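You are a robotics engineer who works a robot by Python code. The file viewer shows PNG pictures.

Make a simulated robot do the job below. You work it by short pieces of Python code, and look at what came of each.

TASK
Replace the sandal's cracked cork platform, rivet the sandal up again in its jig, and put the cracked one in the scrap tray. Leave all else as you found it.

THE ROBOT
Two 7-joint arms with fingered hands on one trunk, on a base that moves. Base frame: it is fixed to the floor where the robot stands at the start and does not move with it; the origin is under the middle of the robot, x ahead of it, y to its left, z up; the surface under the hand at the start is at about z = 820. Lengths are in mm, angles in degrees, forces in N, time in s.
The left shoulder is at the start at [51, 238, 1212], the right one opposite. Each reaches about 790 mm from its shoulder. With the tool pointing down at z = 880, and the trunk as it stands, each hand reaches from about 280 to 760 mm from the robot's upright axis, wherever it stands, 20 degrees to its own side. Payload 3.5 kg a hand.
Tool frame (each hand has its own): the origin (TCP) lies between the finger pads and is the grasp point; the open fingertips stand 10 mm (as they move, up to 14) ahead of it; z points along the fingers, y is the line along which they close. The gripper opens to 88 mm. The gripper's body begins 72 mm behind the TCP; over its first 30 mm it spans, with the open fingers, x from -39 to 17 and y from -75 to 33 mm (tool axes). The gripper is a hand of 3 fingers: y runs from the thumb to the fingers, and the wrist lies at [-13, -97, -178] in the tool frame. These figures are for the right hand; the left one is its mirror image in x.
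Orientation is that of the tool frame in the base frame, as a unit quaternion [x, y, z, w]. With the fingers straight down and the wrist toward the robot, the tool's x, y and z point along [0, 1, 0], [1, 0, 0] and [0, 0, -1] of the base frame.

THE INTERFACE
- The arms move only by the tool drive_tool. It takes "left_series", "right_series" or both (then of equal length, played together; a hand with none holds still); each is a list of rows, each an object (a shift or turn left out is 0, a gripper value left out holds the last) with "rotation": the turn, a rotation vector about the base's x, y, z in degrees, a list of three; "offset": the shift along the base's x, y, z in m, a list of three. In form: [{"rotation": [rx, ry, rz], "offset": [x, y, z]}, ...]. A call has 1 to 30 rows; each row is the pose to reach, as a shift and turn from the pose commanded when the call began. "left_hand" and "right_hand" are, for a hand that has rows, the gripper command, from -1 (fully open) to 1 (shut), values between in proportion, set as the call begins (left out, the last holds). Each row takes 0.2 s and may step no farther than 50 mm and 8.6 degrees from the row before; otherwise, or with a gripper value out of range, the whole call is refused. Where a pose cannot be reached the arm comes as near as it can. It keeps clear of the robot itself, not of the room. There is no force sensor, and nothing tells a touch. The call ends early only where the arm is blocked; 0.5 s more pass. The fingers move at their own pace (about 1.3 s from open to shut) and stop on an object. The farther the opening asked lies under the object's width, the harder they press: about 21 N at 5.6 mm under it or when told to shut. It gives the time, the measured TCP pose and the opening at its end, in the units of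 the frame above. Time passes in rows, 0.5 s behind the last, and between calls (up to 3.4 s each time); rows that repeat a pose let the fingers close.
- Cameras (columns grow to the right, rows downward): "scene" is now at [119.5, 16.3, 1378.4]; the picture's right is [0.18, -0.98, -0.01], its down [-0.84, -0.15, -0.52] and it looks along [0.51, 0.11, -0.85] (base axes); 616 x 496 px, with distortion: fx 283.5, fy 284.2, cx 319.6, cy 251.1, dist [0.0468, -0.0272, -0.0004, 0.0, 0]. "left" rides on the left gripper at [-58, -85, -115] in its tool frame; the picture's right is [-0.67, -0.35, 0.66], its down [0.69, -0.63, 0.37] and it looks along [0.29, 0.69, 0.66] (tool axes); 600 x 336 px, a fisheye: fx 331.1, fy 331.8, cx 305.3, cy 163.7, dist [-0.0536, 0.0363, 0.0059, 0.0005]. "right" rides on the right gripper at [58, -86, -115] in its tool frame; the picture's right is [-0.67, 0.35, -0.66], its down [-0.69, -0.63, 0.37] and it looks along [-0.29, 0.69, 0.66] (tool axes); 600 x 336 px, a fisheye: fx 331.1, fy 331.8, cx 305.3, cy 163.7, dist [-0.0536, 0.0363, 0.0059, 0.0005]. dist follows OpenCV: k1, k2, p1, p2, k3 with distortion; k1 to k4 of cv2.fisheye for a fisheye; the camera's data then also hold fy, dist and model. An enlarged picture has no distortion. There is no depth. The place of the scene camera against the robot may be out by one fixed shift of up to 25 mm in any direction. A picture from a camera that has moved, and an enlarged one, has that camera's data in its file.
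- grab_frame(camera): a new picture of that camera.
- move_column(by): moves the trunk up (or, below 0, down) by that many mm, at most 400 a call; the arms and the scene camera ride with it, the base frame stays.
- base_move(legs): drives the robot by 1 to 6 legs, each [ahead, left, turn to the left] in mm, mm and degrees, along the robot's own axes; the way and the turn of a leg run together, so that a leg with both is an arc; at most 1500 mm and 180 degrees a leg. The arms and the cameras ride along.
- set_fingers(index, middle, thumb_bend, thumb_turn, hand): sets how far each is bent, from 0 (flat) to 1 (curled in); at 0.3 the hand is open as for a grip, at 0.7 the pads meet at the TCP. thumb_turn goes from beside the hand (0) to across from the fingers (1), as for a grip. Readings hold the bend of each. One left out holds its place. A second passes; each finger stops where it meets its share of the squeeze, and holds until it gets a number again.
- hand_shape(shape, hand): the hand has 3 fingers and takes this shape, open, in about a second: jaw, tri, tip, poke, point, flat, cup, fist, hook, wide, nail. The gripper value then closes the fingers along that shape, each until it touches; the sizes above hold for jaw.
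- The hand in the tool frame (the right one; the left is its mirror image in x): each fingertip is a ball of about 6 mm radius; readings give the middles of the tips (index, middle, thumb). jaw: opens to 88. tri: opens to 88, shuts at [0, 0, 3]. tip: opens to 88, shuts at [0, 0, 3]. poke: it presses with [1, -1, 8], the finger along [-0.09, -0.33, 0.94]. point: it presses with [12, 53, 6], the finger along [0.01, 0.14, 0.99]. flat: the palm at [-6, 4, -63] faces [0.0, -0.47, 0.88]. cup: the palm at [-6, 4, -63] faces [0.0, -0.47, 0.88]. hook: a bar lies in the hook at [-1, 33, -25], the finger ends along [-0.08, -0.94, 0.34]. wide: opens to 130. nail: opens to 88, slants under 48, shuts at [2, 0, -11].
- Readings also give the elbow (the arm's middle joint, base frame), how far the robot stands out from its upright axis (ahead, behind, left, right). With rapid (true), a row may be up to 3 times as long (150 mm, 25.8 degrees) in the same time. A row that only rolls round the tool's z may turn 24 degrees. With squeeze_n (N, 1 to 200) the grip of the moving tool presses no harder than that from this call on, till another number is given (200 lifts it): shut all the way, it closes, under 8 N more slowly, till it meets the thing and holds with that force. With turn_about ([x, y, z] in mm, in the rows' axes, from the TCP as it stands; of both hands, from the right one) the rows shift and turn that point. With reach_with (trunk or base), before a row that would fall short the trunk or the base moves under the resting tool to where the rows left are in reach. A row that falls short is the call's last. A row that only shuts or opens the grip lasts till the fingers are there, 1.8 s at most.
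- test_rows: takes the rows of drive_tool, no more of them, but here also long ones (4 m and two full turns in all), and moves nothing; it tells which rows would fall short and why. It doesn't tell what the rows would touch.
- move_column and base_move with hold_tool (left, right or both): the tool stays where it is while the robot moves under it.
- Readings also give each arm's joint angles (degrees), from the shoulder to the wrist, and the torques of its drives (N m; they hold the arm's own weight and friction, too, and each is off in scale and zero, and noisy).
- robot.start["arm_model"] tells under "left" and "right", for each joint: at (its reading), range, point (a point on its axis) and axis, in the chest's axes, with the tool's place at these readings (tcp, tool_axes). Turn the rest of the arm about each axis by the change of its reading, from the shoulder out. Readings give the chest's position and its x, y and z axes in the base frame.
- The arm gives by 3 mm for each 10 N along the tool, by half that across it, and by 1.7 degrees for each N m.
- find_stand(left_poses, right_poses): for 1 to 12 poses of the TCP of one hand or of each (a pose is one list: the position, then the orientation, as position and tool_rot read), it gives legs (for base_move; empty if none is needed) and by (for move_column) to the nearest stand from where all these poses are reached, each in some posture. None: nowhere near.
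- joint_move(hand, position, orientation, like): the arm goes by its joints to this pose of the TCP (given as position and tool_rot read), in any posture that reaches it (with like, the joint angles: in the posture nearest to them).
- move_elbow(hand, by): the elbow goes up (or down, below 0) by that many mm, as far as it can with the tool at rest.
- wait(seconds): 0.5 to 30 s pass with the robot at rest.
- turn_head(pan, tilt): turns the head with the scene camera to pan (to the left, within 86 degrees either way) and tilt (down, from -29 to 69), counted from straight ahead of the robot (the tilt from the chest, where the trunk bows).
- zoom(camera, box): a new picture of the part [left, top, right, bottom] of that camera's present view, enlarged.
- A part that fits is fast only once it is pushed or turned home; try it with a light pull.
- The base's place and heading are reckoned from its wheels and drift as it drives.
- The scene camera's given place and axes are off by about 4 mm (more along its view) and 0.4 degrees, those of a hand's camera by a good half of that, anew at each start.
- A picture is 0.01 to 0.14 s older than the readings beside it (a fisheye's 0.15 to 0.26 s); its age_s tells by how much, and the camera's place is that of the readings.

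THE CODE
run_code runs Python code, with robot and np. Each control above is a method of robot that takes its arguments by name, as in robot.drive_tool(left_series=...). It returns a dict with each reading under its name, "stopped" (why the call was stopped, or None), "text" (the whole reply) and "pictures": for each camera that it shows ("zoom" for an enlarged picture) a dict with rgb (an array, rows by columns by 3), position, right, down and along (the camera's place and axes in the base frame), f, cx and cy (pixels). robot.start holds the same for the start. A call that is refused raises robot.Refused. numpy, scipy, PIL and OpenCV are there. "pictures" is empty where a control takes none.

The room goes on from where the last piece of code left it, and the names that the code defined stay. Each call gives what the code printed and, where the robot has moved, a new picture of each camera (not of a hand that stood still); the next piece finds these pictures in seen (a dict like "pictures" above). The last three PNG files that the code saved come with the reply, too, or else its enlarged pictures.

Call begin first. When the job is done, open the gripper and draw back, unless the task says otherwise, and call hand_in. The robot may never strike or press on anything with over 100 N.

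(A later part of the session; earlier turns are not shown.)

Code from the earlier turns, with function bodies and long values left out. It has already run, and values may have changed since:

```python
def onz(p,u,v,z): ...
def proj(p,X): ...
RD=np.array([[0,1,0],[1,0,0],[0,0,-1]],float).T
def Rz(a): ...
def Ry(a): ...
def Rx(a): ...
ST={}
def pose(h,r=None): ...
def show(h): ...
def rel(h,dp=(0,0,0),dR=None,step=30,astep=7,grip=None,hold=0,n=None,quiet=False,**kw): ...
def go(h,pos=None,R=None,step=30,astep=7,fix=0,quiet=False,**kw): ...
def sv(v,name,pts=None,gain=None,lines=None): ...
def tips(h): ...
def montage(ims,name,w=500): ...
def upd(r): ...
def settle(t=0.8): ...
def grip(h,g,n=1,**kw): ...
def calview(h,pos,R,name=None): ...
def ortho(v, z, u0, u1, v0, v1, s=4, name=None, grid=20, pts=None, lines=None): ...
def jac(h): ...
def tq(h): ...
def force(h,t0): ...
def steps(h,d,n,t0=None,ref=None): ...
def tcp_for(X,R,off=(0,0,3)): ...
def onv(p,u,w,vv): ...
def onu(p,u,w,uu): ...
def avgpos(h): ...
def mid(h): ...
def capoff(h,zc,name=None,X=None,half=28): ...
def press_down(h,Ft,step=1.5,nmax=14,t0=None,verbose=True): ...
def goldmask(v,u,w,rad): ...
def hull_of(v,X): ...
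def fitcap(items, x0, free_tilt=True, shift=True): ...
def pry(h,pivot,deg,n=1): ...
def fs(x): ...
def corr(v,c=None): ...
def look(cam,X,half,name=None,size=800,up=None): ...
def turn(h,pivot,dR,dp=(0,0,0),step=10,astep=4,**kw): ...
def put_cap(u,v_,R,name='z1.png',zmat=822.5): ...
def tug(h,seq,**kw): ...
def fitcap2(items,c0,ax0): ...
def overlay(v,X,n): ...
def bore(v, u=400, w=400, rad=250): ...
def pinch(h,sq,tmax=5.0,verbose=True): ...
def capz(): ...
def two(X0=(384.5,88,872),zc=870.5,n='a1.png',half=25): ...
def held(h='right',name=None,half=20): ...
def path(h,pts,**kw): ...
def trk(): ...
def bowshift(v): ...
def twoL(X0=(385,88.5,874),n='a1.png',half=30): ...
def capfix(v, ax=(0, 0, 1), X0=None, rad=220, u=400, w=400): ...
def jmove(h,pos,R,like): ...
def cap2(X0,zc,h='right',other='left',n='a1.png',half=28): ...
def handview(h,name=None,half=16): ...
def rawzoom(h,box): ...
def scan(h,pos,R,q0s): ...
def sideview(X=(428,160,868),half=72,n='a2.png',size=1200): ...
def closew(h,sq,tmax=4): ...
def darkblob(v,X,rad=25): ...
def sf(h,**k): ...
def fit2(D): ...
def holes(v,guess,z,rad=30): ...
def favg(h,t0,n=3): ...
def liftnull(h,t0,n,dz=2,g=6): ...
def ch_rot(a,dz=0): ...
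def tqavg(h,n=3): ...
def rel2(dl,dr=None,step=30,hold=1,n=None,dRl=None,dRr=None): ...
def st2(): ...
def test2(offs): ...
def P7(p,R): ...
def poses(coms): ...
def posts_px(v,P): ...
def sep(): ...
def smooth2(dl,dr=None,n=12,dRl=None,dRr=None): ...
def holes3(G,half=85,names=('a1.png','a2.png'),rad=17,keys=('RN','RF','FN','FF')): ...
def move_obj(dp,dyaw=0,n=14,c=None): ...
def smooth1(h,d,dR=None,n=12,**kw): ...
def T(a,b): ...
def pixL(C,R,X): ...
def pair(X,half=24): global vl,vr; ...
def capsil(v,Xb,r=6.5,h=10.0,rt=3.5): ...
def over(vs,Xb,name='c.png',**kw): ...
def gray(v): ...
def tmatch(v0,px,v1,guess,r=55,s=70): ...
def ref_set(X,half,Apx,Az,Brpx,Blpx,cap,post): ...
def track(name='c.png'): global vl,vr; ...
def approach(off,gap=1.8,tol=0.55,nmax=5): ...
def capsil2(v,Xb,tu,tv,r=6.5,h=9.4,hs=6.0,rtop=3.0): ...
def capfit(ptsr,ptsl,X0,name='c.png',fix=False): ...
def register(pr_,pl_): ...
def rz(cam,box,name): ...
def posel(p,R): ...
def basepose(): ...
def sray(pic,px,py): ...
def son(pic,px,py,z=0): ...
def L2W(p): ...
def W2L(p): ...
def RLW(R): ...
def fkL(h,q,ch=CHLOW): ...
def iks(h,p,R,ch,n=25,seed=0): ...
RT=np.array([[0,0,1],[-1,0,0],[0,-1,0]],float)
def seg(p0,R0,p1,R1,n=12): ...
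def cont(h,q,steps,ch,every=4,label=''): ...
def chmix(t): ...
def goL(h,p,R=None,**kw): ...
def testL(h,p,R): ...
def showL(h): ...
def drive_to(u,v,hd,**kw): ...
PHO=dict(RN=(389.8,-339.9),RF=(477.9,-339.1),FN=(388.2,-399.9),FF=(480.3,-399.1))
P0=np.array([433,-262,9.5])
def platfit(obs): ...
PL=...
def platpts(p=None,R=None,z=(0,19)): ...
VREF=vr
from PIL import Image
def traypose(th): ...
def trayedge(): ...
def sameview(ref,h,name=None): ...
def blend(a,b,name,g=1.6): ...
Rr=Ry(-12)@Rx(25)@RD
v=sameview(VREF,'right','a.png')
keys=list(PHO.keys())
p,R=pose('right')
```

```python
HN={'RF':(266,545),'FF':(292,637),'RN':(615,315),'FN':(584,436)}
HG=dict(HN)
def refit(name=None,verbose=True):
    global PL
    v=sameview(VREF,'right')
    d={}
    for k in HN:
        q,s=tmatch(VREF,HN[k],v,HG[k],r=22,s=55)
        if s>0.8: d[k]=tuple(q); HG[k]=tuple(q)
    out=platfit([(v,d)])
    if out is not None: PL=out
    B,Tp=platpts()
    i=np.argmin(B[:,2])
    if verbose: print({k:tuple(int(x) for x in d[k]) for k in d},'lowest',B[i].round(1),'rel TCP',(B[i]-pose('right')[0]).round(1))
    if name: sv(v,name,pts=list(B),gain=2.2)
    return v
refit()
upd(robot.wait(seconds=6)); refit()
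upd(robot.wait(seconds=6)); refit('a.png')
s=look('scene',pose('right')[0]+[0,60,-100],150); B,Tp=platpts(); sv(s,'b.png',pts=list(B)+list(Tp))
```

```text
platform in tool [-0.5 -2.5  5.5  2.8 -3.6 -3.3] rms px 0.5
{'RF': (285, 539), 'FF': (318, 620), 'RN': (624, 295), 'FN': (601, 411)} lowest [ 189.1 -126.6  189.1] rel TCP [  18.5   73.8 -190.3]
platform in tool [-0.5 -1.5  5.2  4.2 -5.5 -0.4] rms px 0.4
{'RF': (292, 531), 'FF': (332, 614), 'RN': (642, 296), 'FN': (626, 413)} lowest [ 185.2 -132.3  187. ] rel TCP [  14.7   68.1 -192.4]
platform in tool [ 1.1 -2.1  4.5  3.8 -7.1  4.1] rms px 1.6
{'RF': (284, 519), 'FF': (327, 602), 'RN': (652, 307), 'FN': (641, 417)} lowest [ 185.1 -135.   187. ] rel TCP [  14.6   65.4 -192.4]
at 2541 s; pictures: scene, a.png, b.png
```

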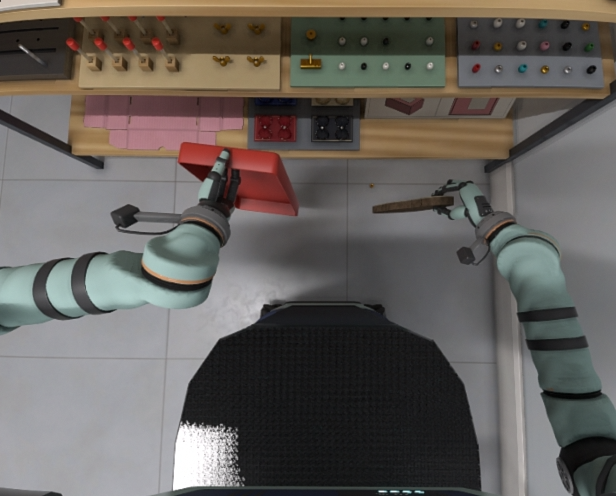

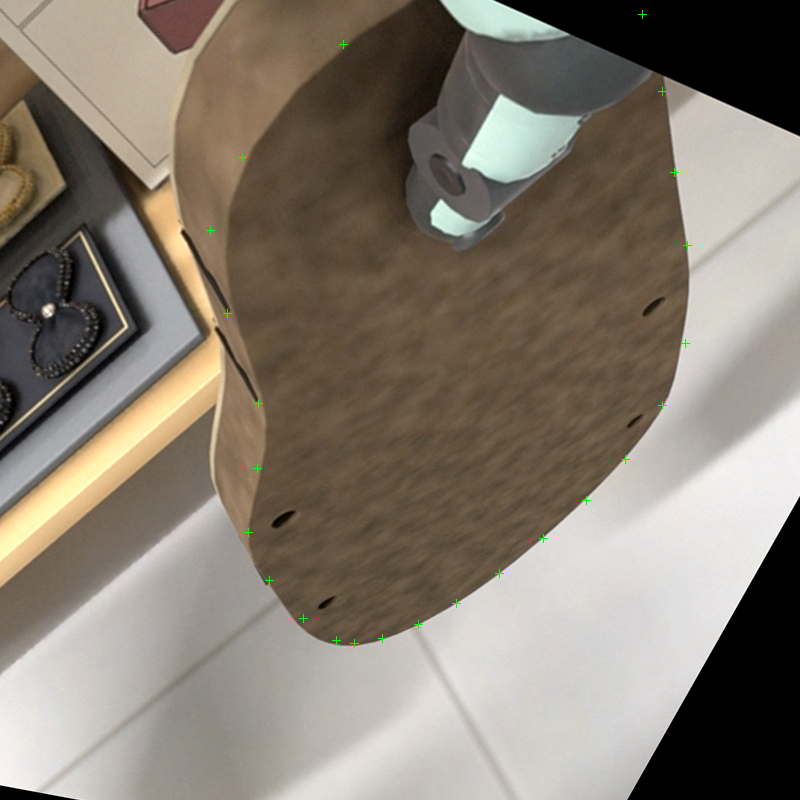

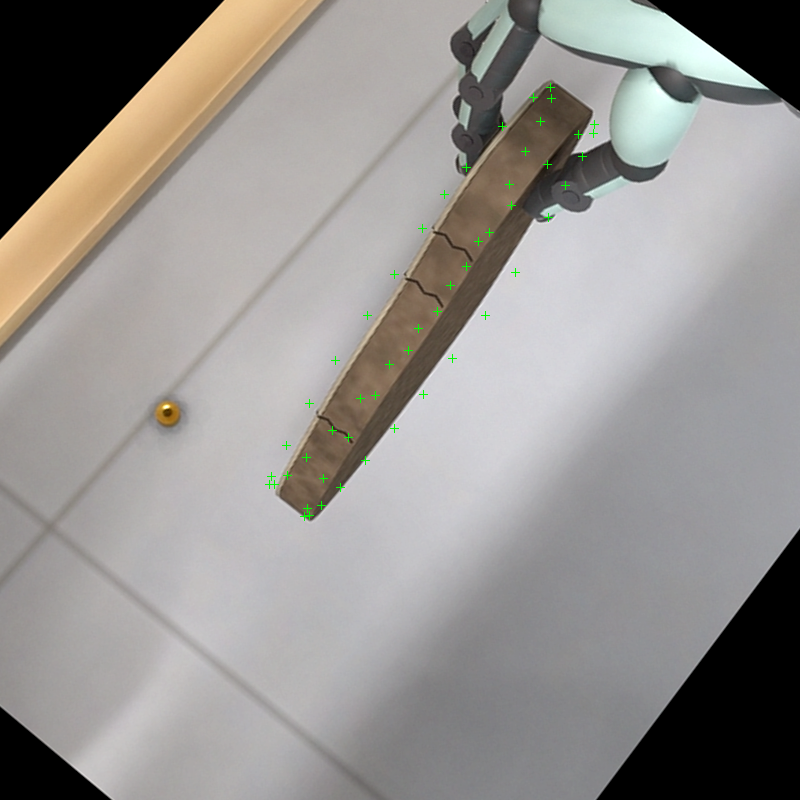

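```python
Rr=Ry(-8)@Rx(8)@RD
goL('right',(470,-190,300),Rr,step=15,astep=3)
refit()
B,Tp=platpts(); low=min(B[:,2].min(),Tp[:,2].min()); p,R=pose('right')
print(low)
go('right',p+[0,0,12-low],RLW(Rr) if False else None,step=15)
showL('right')
refit('a.png')
s=look('scene',pose('right')[0]+[0,30,-140],110,up=(1,0,0)); B,Tp=platpts(); sv(s,'b.png',pts=list(B)+list(Tp))
```

```text
right pos [ 169.  -157.   301.1] rot [ 8.2 -8.   0.4] w 7.2 elbow [-216. -228.  570.] q [10.4, 5.9, -3.9, 94.0, 12.8, -31.5, 17.0] chestz 884.7 stopped None
platform in tool [-2.2 -1.5  5.   3.5 -4.   1.4] rms px 0.5
{'RF': (283, 520), 'FF': (319, 606), 'RN': (642, 302), 'FN': (621, 417)} lowest [ 174.6 -126.7   94.5] rel TCP [   5.5   30.4 -206.6]
94.46546152008062
right pos [ 169.  -156.7  216.8] rot [ 8.3 -8.   0.4] w 7.1 elbow [-172. -225.  562.] q [18.6, 6.3, -4.3, 68.8, 7.8, -11.4, 13.0] chestz 884.7 stopped None
right L pos [ 469.7 -190.4  216.8] z [ 0.14  0.14 -0.98] y [ 0.99 -0.    0.14] w 7.1 q [ 19.   6.  -4.  69.   8. -11.  13.] elb [ 129. -259.  562.] chest 885
platform in tool [-2.3 -2.2  2.3  3.3 -4.5  1. ] rms px 0.9
{'RF': (288, 516), 'FF': (324, 602), 'RN': (649, 292), 'FN': (629, 407)} lowest [ 174.3 -128.6   12.8] rel TCP [   5.3   28.2 -204.3]
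at 2547 s; pictures: scene, right, a.png, b.png
```

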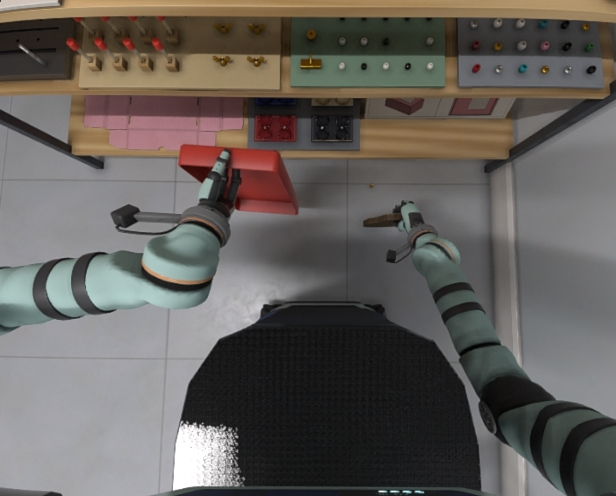

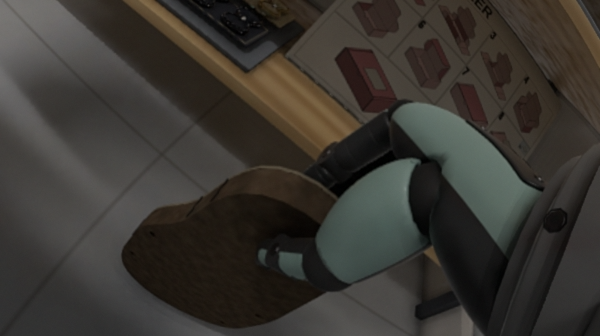

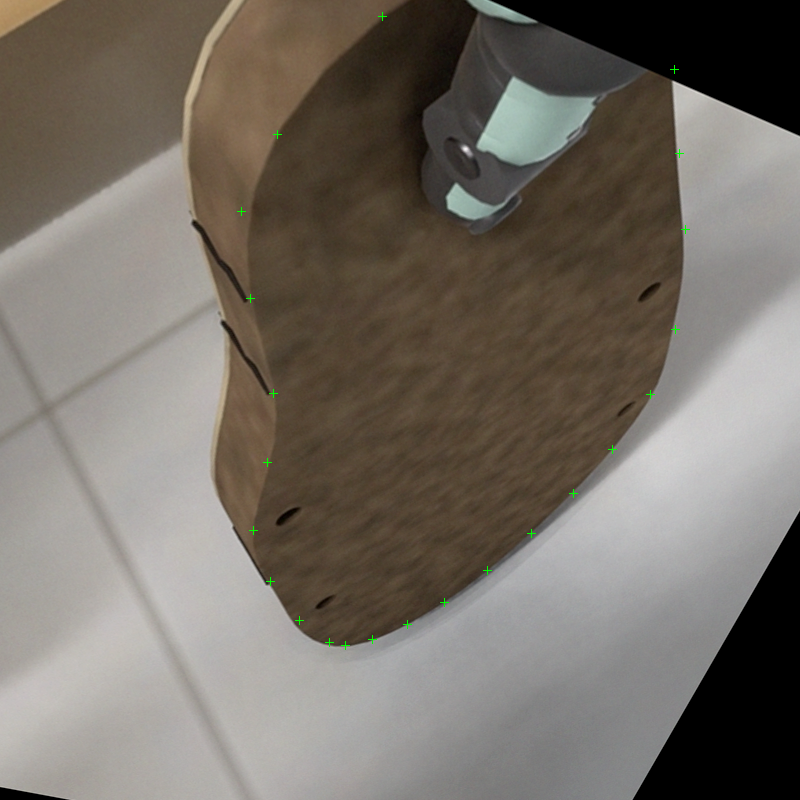

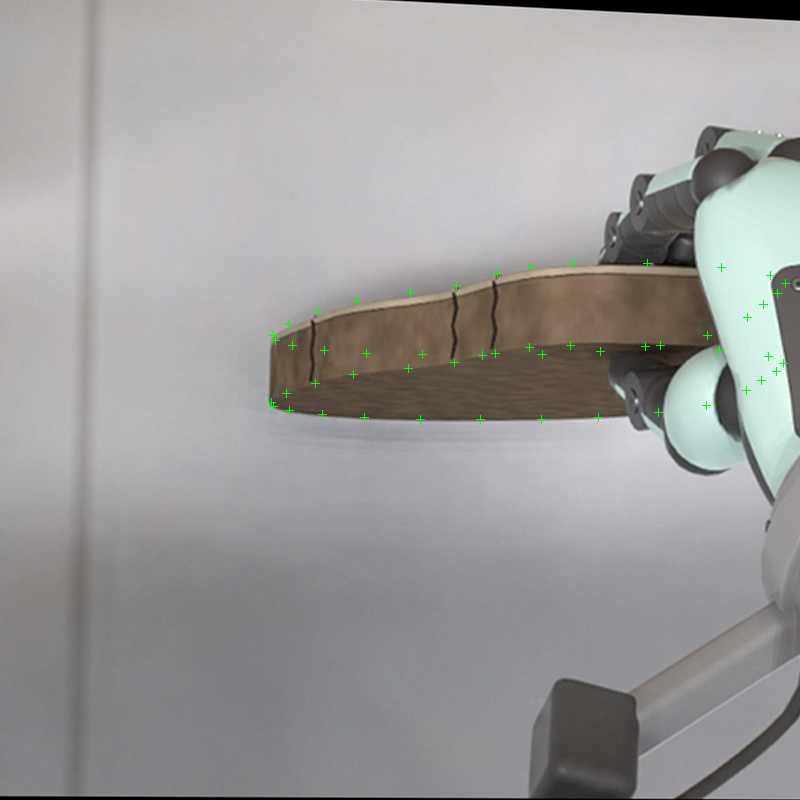

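```python
rel('right',(0,0,-7),step=3)
grip('right',1,n=2,squeeze_n=14)
for i in range(5):
    upd(robot.wait(seconds=3)); refit(); print(ST['right_gripper_width'],ST['right_bend'])
refit('a.png')
```

```text
right pos [ 168.5 -157.6  210.7] rot [ 8.2 -8.   0.4] w 7.1 elbow [-164. -226.  562.] q [19.6, 6.4, -4.4, 66.4, 7.5, -9.7, 12.6] chestz 884.7 stopped None
grip 1 w 8.7 [0.67, 0.67, 0.62, 1.0] [[5.0, 8.2, 4.6], [-8.8, 10.1, 3.5], [-2.4, -15.9, 3.5]] [ 168.5 -157.6  210.7]
platform in tool [-2.3 -1.2  4.1  2.7 -5.5  2.1] rms px 0.8
{'RF': (287, 507), 'FF': (325, 588), 'RN': (648, 290), 'FN': (629, 400)} lowest [ 177.3 -132.4    4.4] rel TCP [   8.8   25.2 -206.3]
8.6 [0.66, 0.67, 0.62, 1.0]
platform in tool [-3.4 -1.   4.2  2.5 -4.9  0.2] rms px 0.2
{'RF': (292, 509), 'FF': (328, 589), 'RN': (645, 282), 'FN': (623, 395)} lowest [ 177.9 -132.     4.4] rel TCP [   9.4   25.7 -206.3]
8.5 [0.66, 0.67, 0.63, 1.0]
platform in tool [-3.2 -1.   4.   2.5 -5.1  0.2] rms px 0.4
{'RF': (292, 509), 'FF': (328, 589), 'RN': (645, 282), 'FN': (624, 394)} lowest [ 177.9 -132.3    4.5] rel TCP [   9.4   25.3 -206.2]
8.6 [0.66, 0.67, 0.63, 1.0]
platform in tool [-3.  -0.8  4.2  2.8 -5.2  0.2] rms px 0.4
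{'RF': (292, 510), 'FF': (329, 591), 'RN': (645, 283), 'FN': (625, 395)} lowest [ 177.2 -132.6    4.3] rel TCP [   8.7   25.1 -206.4]
8.6 [0.66, 0.67, 0.63, 1.0]
platform in tool [-3.4 -0.5  4.7  2.9 -5.   0.3] rms px 0.5
{'RF': (293, 509), 'FF': (329, 590), 'RN': (645, 283), 'FN': (625, 396)} lowest [ 177.3 -132.3    3.8] rel TCP [   8.7   25.4 -206.9]
8.6 [0.66, 0.67, 0.63, 1.0]
platform in tool [-3.3 -0.6  4.6  2.8 -5.   0.3] rms px 0.4
{'RF': (292, 510), 'FF': (329, 590), 'RN': (645, 283), 'FN': (624, 397)} lowest [ 177.3 -132.3    3.9] rel TCP [   8.7   25.4 -206.8]
at 2568 s; pictures: scene, right, a.png
```

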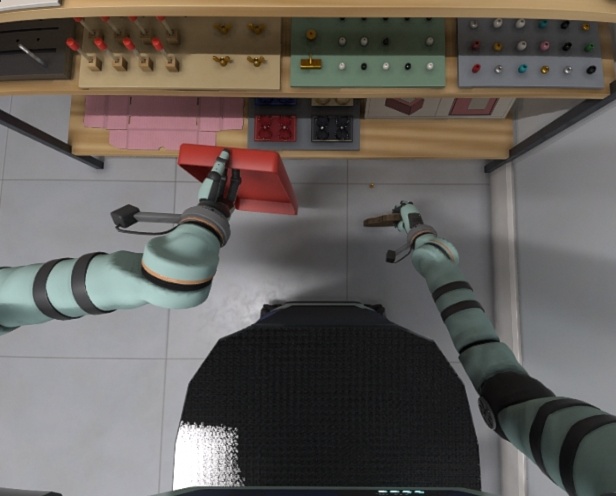

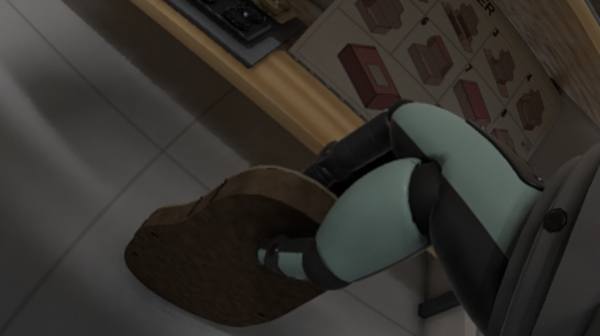

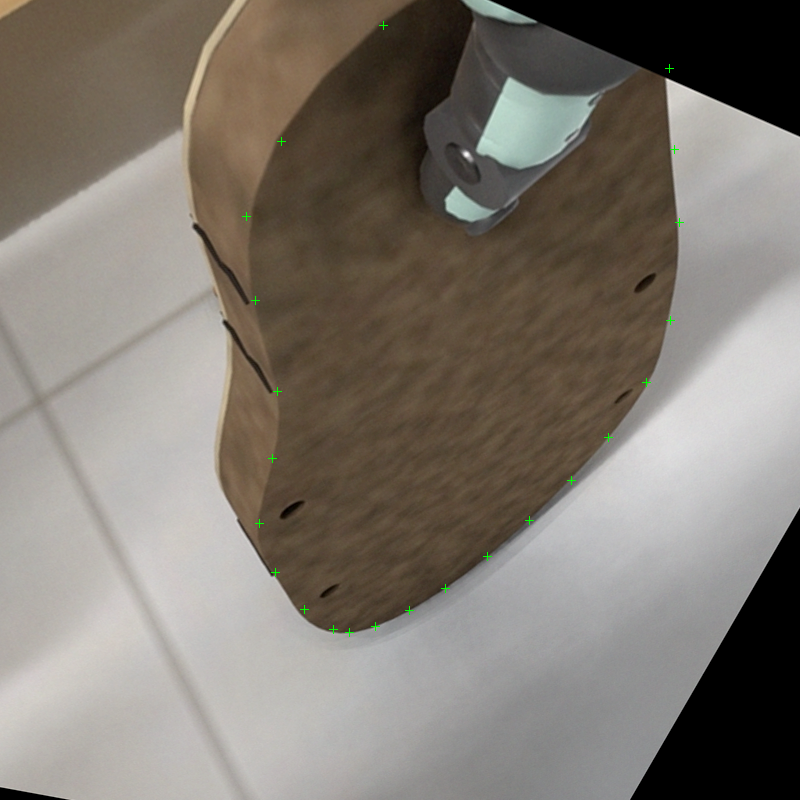

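```python
def holes():
    v=sameview(VREF,'right')
    d={}
    for k in HN:
        q,s=tmatch(VREF,HN[k],v,HG[k],r=22,s=55)
        d[k]=tuple(int(x) for x in q)
        if s>0.8: HG[k]=tuple(q)
    return d,v
crops=[]
d0,v=holes(); t0=tq('right')
for i in range(6):
    rel('right',(0,0,-1.5),step=1.5,quiet=True,hold=1)
    d,v=holes(); crops.append(v['rgb'][520:700,240:520])
    print(pose('right')[0].round(1),d, np.round(force('right',t0),1))
    if max(np.hypot(*(np.array(d[k])-d0[k])) for k in d)>7: break
M=np.hstack(crops); Image.fromarray(np.clip(M*2.2,0,255).astype(np.uint8)).save('/tmp/m.png')
```

```text
[ 169.1 -158.8  210.3] {'RF': (289, 520), 'FF': (327, 602), 'RN': (647, 295), 'FN': (627, 409)} [-0.1  0.2  0.1]
at 2570 s; pictures: scene, m.png
```

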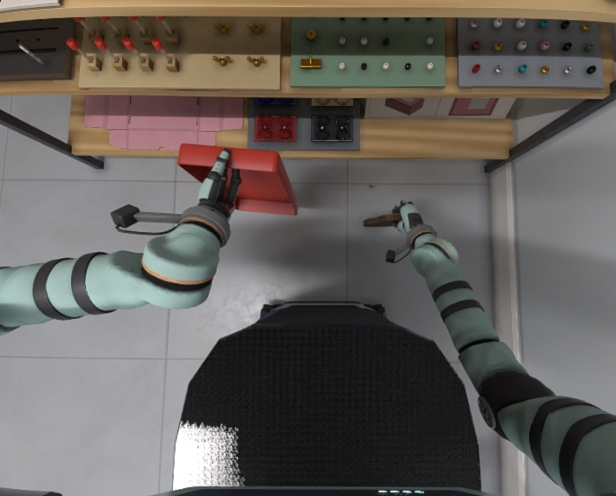

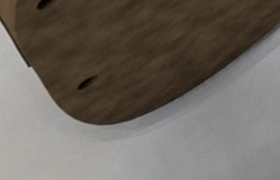

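```python
crops=[]
for i in range(6):
    rel('right',(0,0,-1.5),step=1.5,quiet=True,hold=1)
    d,v=holes(); crops.append(v['rgb'][520:720,240:540])
    F=force('right',t0)
    print(pose('right')[0].round(1),d, np.round(F,1))
    if abs(F[2])>2.5: break
while len(crops)<6: crops.append(np.zeros_like(crops[0]))
M=np.vstack([np.hstack(crops[:3]),np.hstack(crops[3:])]); Image.fromarray(np.clip(M*2.2,0,255).astype(np.uint8)).resize((1350,600)).save('/tmp/m.png')
```

```text
[ 169.6 -158.2  208.7] {'RF': (289, 521), 'FF': (326, 603), 'RN': (644, 299), 'FN': (625, 411)} [-0.3 -0.1  0.4]
[ 169.8 -157.9  206.8] {'RF': (284, 511), 'FF': (322, 592), 'RN': (640, 288), 'FN': (621, 400)} [-0.7 -0.   0.9]
[ 171.1 -158.1  206.8] {'RF': (286, 520), 'FF': (324, 602), 'RN': (643, 295), 'FN': (624, 408)} [-1.4 -0.7  4.7]
at 2574 s; pictures: scene, right, m.png
```

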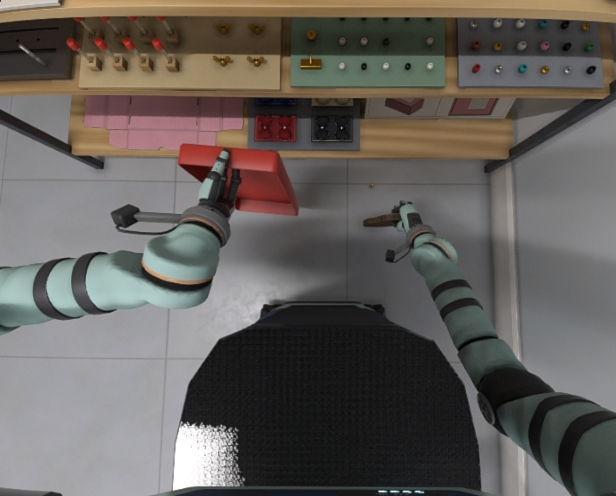

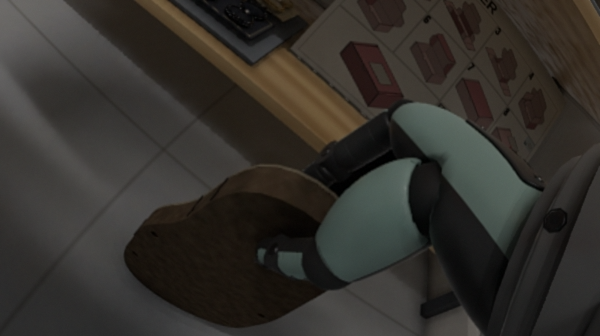

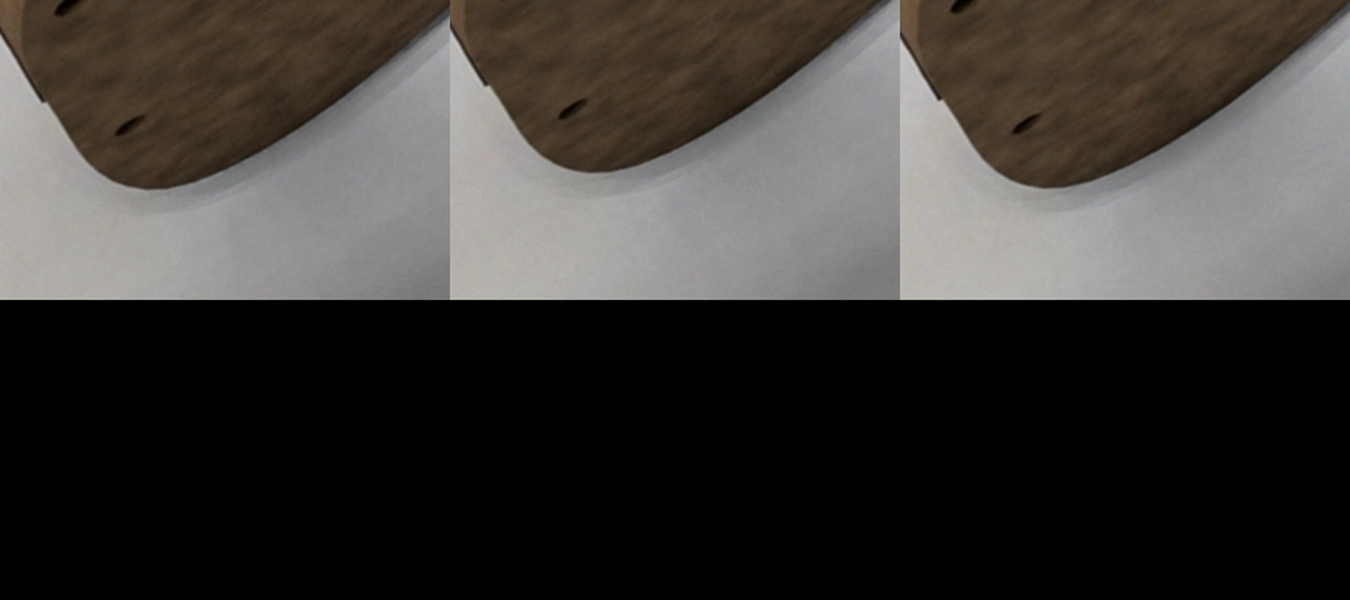

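```python
rel('right',(0,0,12),step=4,quiet=True)
goL('right',(505,-190,217),Rr,step=8); showL('right')
for i in range(4):
    smooth1('right',(-25,0,0),n=6); showL('right')
refit()
```

```text
right pos [ 203.5 -155.8  215.1] rot [ 7.6 -8.   0.4] w 8.7 elbow [-138. -224.  564.] q [24.9, 6.3, -3.0, 63.2, 7.8, -12.1, 13.2] chestz 884.7 stopped None
right L pos [ 504.2 -189.4  215.1] z [ 0.14  0.13 -0.98] y [ 0.99 -0.    0.14] w 8.7 q [ 25.   6.  -3.  63.   8. -12.  13.] elb [ 163. -258.  564.] chest 885
right pos [ 180.1 -156.9  215. ] rot [ 7.6 -8.   0.4] w 8.7 elbow [-161. -223.  566.] q [20.7, 5.9, -3.4, 66.7, 7.2, -11.5, 12.7] chestz 884.7 stopped None
right L pos [ 480.9 -190.5  215. ] z [ 0.14  0.13 -0.98] y [ 0.99 -0.    0.14] w 8.7 q [ 21.   6.  -3.  67.   7. -12.  13.] elb [ 140. -258.  566.] chest 885
right pos [ 154.6 -156.5  216. ] rot [ 7.6 -8.   0.4] w 8.7 elbow [-181. -224.  567.] q [16.7, 5.2, -3.9, 69.8, 6.4, -10.5, 12.1] chestz 884.7 stopped None
right L pos [ 455.4 -190.2  216. ] z [ 0.14  0.13 -0.98] y [ 0.99 -0.    0.14] w 8.7 q [ 17.   5.  -4.  70.   6. -10.  12.] elb [ 120. -259.  567.] chest 885
right pos [ 129.9 -156.5  216.3] rot [ 7.6 -8.   0.4] w 8.7 elbow [-205. -221.  569.] q [12.8, 5.0, -4.5, 72.5, 5.8, -9.3, 11.5] chestz 884.7 stopped None
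right L pos [ 430.6 -190.3  216.3] z [ 0.14  0.13 -0.98] y [ 0.99 -0.    0.14] w 8.7 q [13.  5. -4. 72.  6. -9. 12.] elb [  96. -256.  569.] chest 885
right pos [ 105.2 -156.4  216.8] rot [ 7.6 -8.   0.4] w 8.7 elbow [-225. -222.  577.] q [9.1, 4.6, -5.2, 74.7, 5.0, -7.7, 10.8] chestz 884.8 stopped None
right L pos [ 405.9 -190.2  216.8] z [ 0.14  0.13 -0.98] y [ 0.99 -0.    0.14] w 8.7 q [ 9.  5. -5. 75.  5. -8. 11.] elb [  76. -256.  577.] chest 885
platform in tool [-4.3 -1.8  5.8  3.3 -5.3 -0.1] rms px 0.2
{'RF': (305, 517), 'FF': (343, 598), 'RN': (655, 288), 'FN': (636, 402)} lowest [ 111.3 -135.     8. ] rel TCP [   6.1   21.4 -208.6]
at 2583 s; pictures: scene, right, 3641_zoom.png
```

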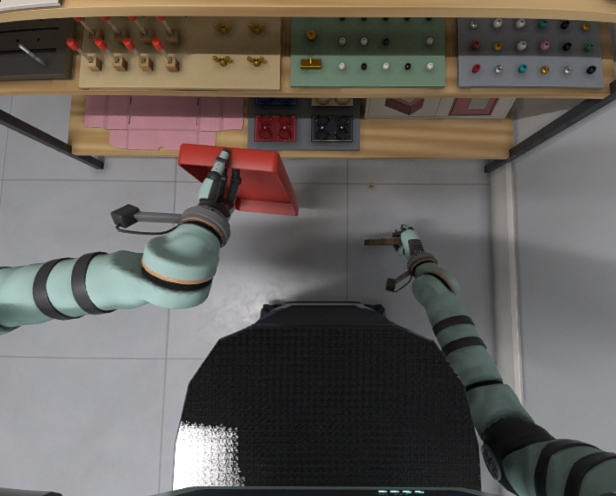

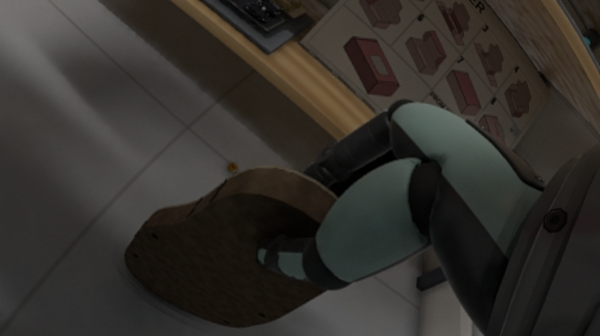

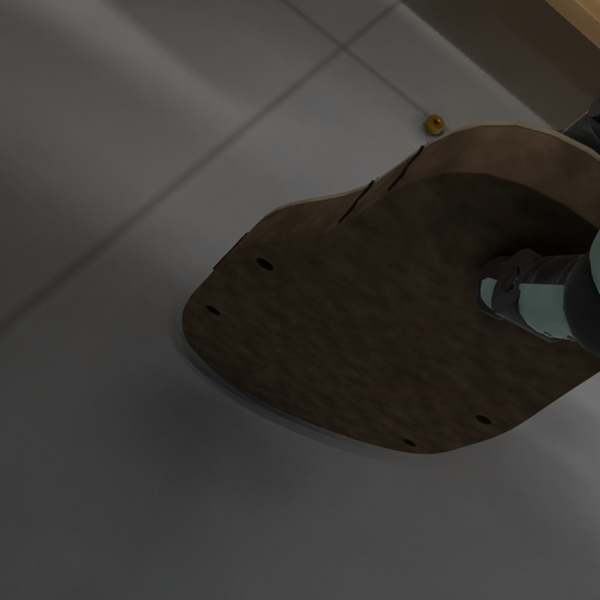

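```python
goL('right',(440,-190,265),Rr,step=12)
goL('left',(470,170,520),Rz(-5)@RT,step=10,astep=3); showL('left')
drive_to(-192,34,0)
print(basepose(), ST['stands out'])
s=look('scene',np.array([321,-134,5.]),90,'a.png',up=(1,0,0))
vr=look('right',np.array([321,-134,5.]),60); sv(vr,'b.png',gain=2.2)
```

```text
right pos [ 139.2 -155.5  265.3] rot [ 8.1 -8.3  0.4] w 8.7 elbow [-224. -225.  576.] q [8.6, 5.5, -4.9, 87.0, 9.4, -21.0, 14.1] chestz 884.7 stopped None
left pos [170.4 204.8 520.8] rot [-124.5    5.4  124.5] w 0.2 elbow [-73. 487. 653.] q [34.6, 53.0, -61.8, 134.7, -1.2, -92.0, -71.2] chestz 884.8 stopped None
left L pos [470.5 171.1 520.8] z [ 1.   -0.09 -0.  ] y [ 0.    0.01 -1.  ] w 0.2 q [ 35.  53. -62. 135.  -1. -92. -71.] elb [226. 453. 653.] chest 885
base None [-194.2   35.7    0. ]
[-194.25   35.67    0.  ] [484.0, 255.0, 516.0, 317.0]
at 2588 s; pictures: scene, right, left, a.png, b.png
```

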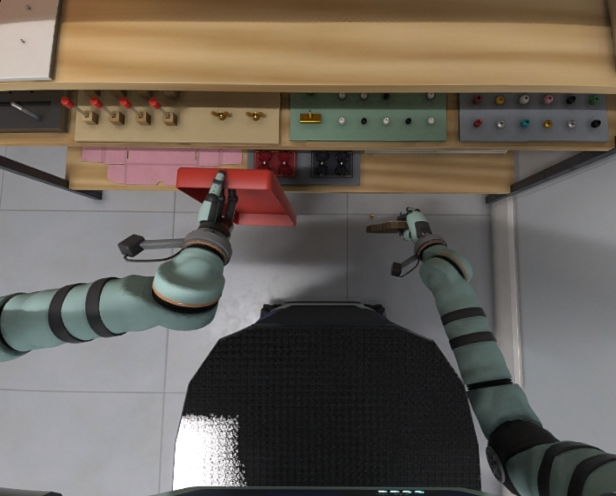

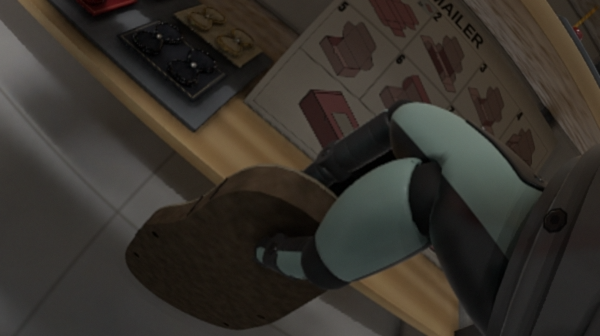

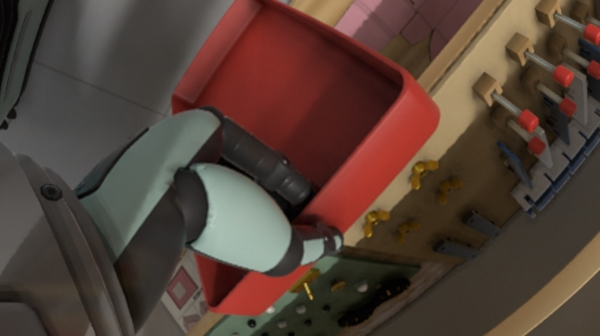

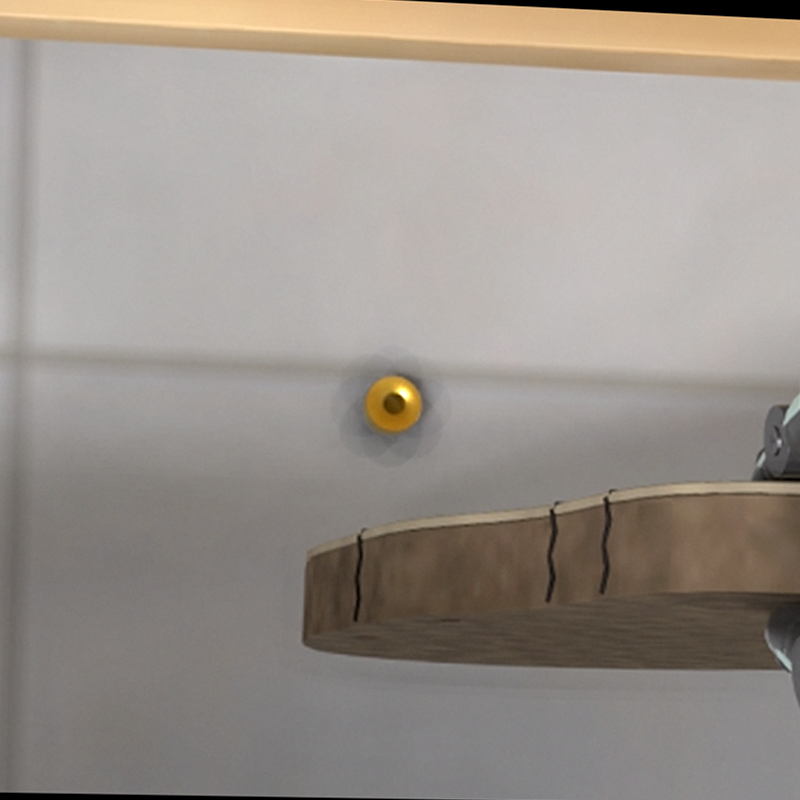

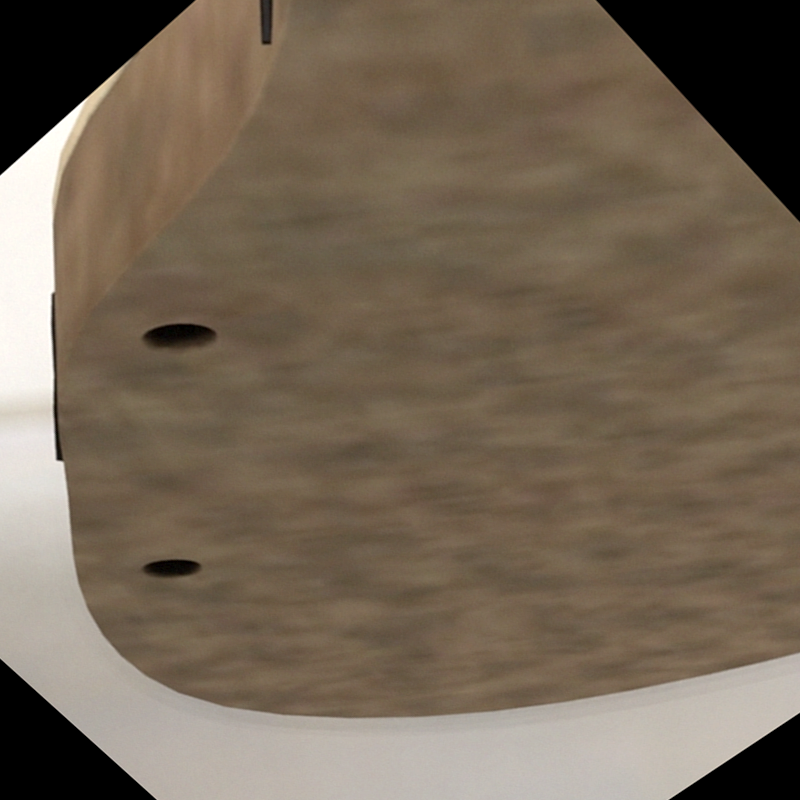

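```python
CAP=onz(s,394,404,9); print(CAP)
go('right',np.array([329,-154,240.]),Rr,step=10)
refit()
s=look('scene',CAP,90,up=(1,0,0)); B,Tp=platpts(); sv(s,'b.png',pts=list(B)+list(Tp))
vr=look('right',CAP,50); sv(vr,'a.png',gain=2.2,pts=list(B)+[CAP])
```

```text
[ 319.08 -132.01    9.  ]
right pos [ 328.1 -152.3  237.9] rot [ 8.  -8.2  0.4] w 8.3 elbow [ -30. -221.  560.] q [25.0, 6.3, -2.6, 68.2, 9.6, -17.7, 14.4] chestz 884.0 stopped None
platform in tool [-2.3 -0.6  4.5  3.9 -4.7 -0.1] rms px 0.6
{'RF': (290, 519), 'FF': (327, 604), 'RN': (642, 290), 'FN': (624, 406)} lowest [ 333.9 -125.5   31.5] rel TCP [   5.7   26.8 -206.5]
at 2592 s; pictures: scene, right, b.png, a.png
```

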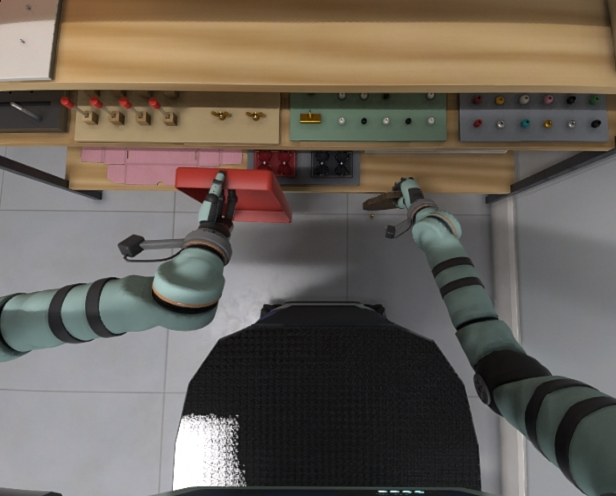

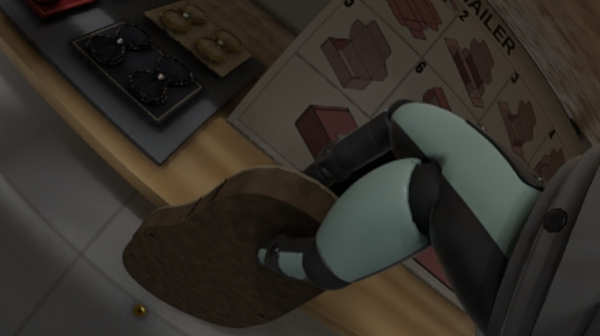

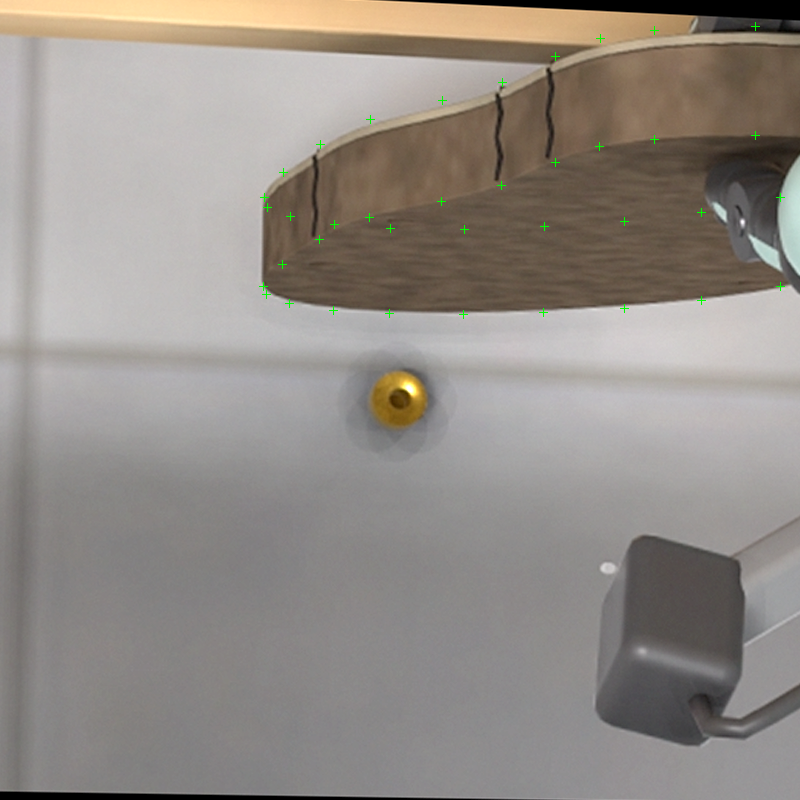

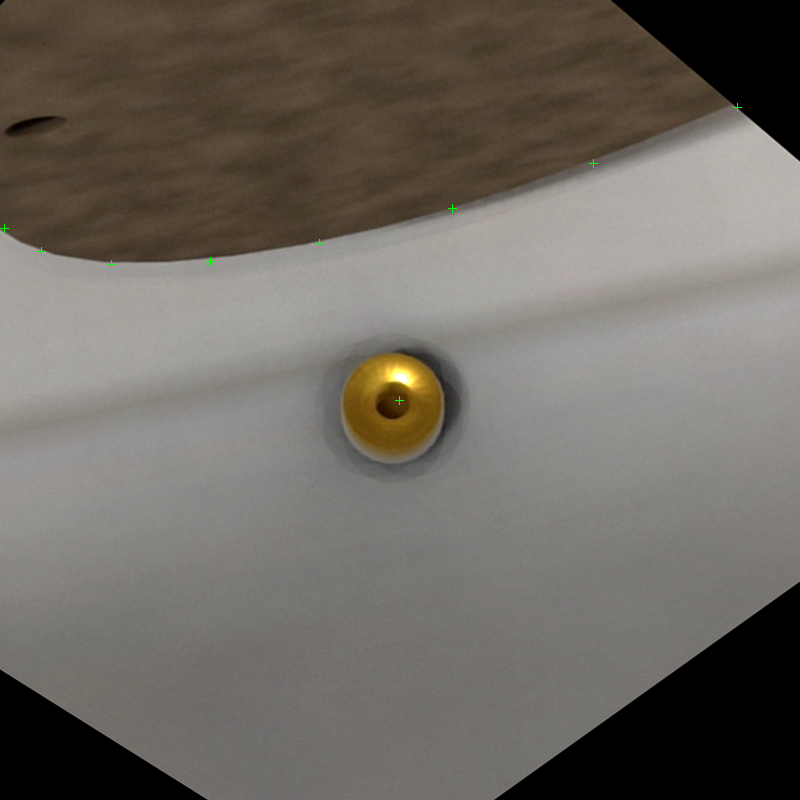

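```python
go('right',np.array([328.5,-157,209.]),Rr,step=6,fix=1)
refit()
smooth1('right',(-22,0,0),n=12)
refit()
vr=look('right',CAP+[-12,0,0],40); B,Tp=platpts(); sv(vr,'a.png',gain=2.2,pts=list(B))
```

```text
right pos [ 327.7 -157.4  209.2] rot [ 8.1 -8.1  0.4] w 8.3 elbow [  -5. -227.  563.] q [29.0, 7.4, -3.6, 56.9, 8.7, -9.2, 12.9] chestz 884.0 stopped None
platform in tool [-14.    6.1  14.1   7.    2.1  -0.8] rms px 14.4
{'RF': (288, 522), 'FF': (326, 606), 'RN': (637, 292), 'FN': (584, 461)} lowest [ 329.4 -116.9   -2.7] rel TCP [   1.7   40.2 -211.9]
right pos [ 307.6 -157.4  208.3] rot [ 8.1 -8.1  0.4] w 8.5 elbow [ -29. -224.  562.] q [25.2, 6.7, -3.6, 60.6, 8.0, -9.2, 12.4] chestz 884.0 stopped None
platform in tool [-14.9   4.4  14.3   7.2   2.2  -0.5] rms px 15.6
{'RF': (297, 527), 'FF': (337, 610), 'RN': (650, 296), 'FN': (595, 469)} lowest [ 306.9 -117.9   -4. ] rel TCP [  -0.8   39.6 -212.3]
at 2598 s; pictures: scene, right, a.png
```

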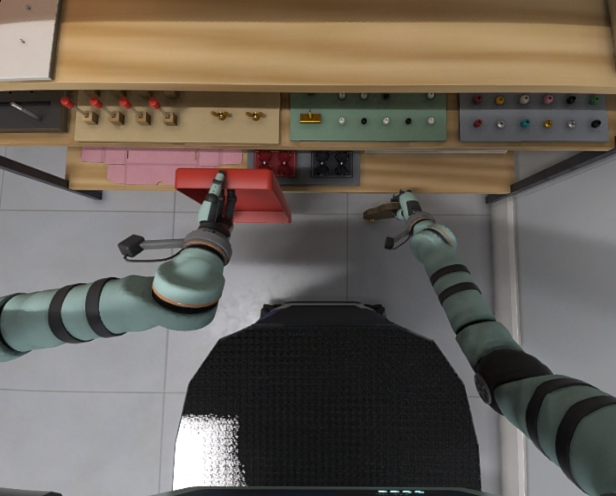

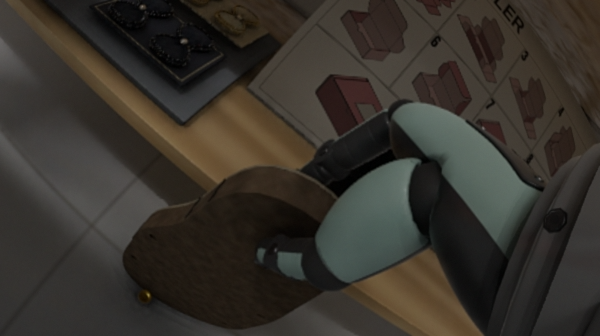

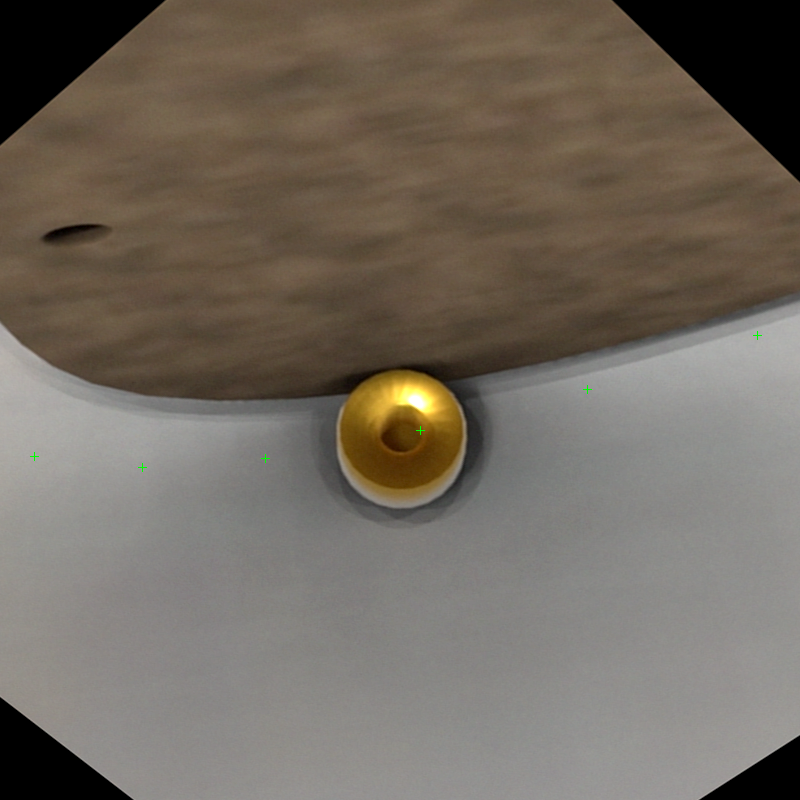

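```python
import cv2
def refit(name=None,verbose=True):
    global PL
    v=sameview(VREF,'right')
    d={}
    sh=[]
    for k in ('RF','FF','RN'):
        q,s=tmatch(VREF,HN[k],v,HG[k],r=16,s=45); d[k]=tuple(q); HG[k]=tuple(q)
    g=np.array(d['RN'])+[-20,114]
    q,s=tmatch(VREF,HN['FN'],v,tuple(g),r=10,s=14); d['FN']=tuple(q); HG['FN']=tuple(q)
    out=platfit([(v,d)])
    if out is not None: PL=out
    B,Tp=platpts()
    i=np.argmin(B[:,2])
    if verbose: print({k:tuple(int(x) for x in d[k]) for k in d},'lowest',B[i].round(1),'rel TCP',(B[i]-pose('right')[0]).round(1))
    if name: sv(v,name,pts=list(B),gain=2.2)
    return v
refit()
def findcap(cam,X,half=40,z=9,name=None,up=None):
    v=look(cam,np.array(X,float),half,up=up)
    im=v['rgb'].astype(float)
    m=((im[...,0]-im[...,2])>0.55*im[...,0])&(im[...,1]>0.52*im[...,0])&(im[...,0]>45)
    m=cv2.morphologyEx(m.astype(np.uint8),cv2.MORPH_CLOSE,np.ones((15,15),np.uint8))
    m=cv2.morphologyEx(m,cv2.MORPH_OPEN,np.ones((9,9),np.uint8))
    n,lab,st,cen=cv2.connectedComponentsWithStats(m)
    if n<2: 
        if name: sv(v,name,gain=2.0)
        return None,v
    i=1+np.argmax(st[1:,4]); P=onz(v,cen[i][0],cen[i][1],z)
    if name: sv(v,name,gain=2.0 if cam!='scene' else 1.0,pts=[P])
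    return P,v
for i in range(3):
    smooth1('right',(-30,0,0.3),n=12)
    P,v=findcap('right',pose('right')[0]*[1,1,0]+[-3,25,7],40,7,'a.png'); print(P)
refit()
```

```text
platform in tool [-2.2 -1.9  5.6  4.1 -5.3 -0.1] rms px 0.6
{'RF': (297, 527), 'FF': (338, 610), 'RN': (650, 296), 'FN': (631, 413)} lowest [ 311.1 -132.     0.2] rel TCP [   3.5   25.5 -208.1]
right pos [ 277.7 -156.7  208.7] rot [ 8.  -8.2  0.4] w 8.6 elbow [ -54. -225.  564.] q [20.3, 5.9, -3.9, 64.8, 7.1, -8.5, 11.8] chestz 884.0 stopped None
[ 274.5 -131.4    7. ]
right pos [ 246.4 -158.2  209.1] rot [ 8.1 -8.1  0.4] w 7.7 elbow [ -84. -226.  567.] q [15.2, 5.5, -4.6, 68.9, 6.4, -7.6, 11.1] chestz 884.0 stopped None
[ 249.99 -131.79    7.  ]
right pos [ 215.9 -155.6  209.3] rot [ 8.1 -8.1  0.4] w 8.7 elbow [-107. -225.  575.] q [10.5, 4.8, -5.3, 72.0, 5.4, -6.0, 10.2] chestz 884.1 stopped None
[ 220.59 -132.19    7.  ]
platform in tool [-3.  -1.3  5.1  2.8 -6.1  0.8] rms px 0.3
{'RF': (298, 510), 'FF': (337, 589), 'RN': (652, 284), 'FN': (634, 396)} lowest [ 224.8 -133.5    1.6] rel TCP [   8.7   22.  -207.7]
at 2609 s; pictures: scene, right, a.png
```

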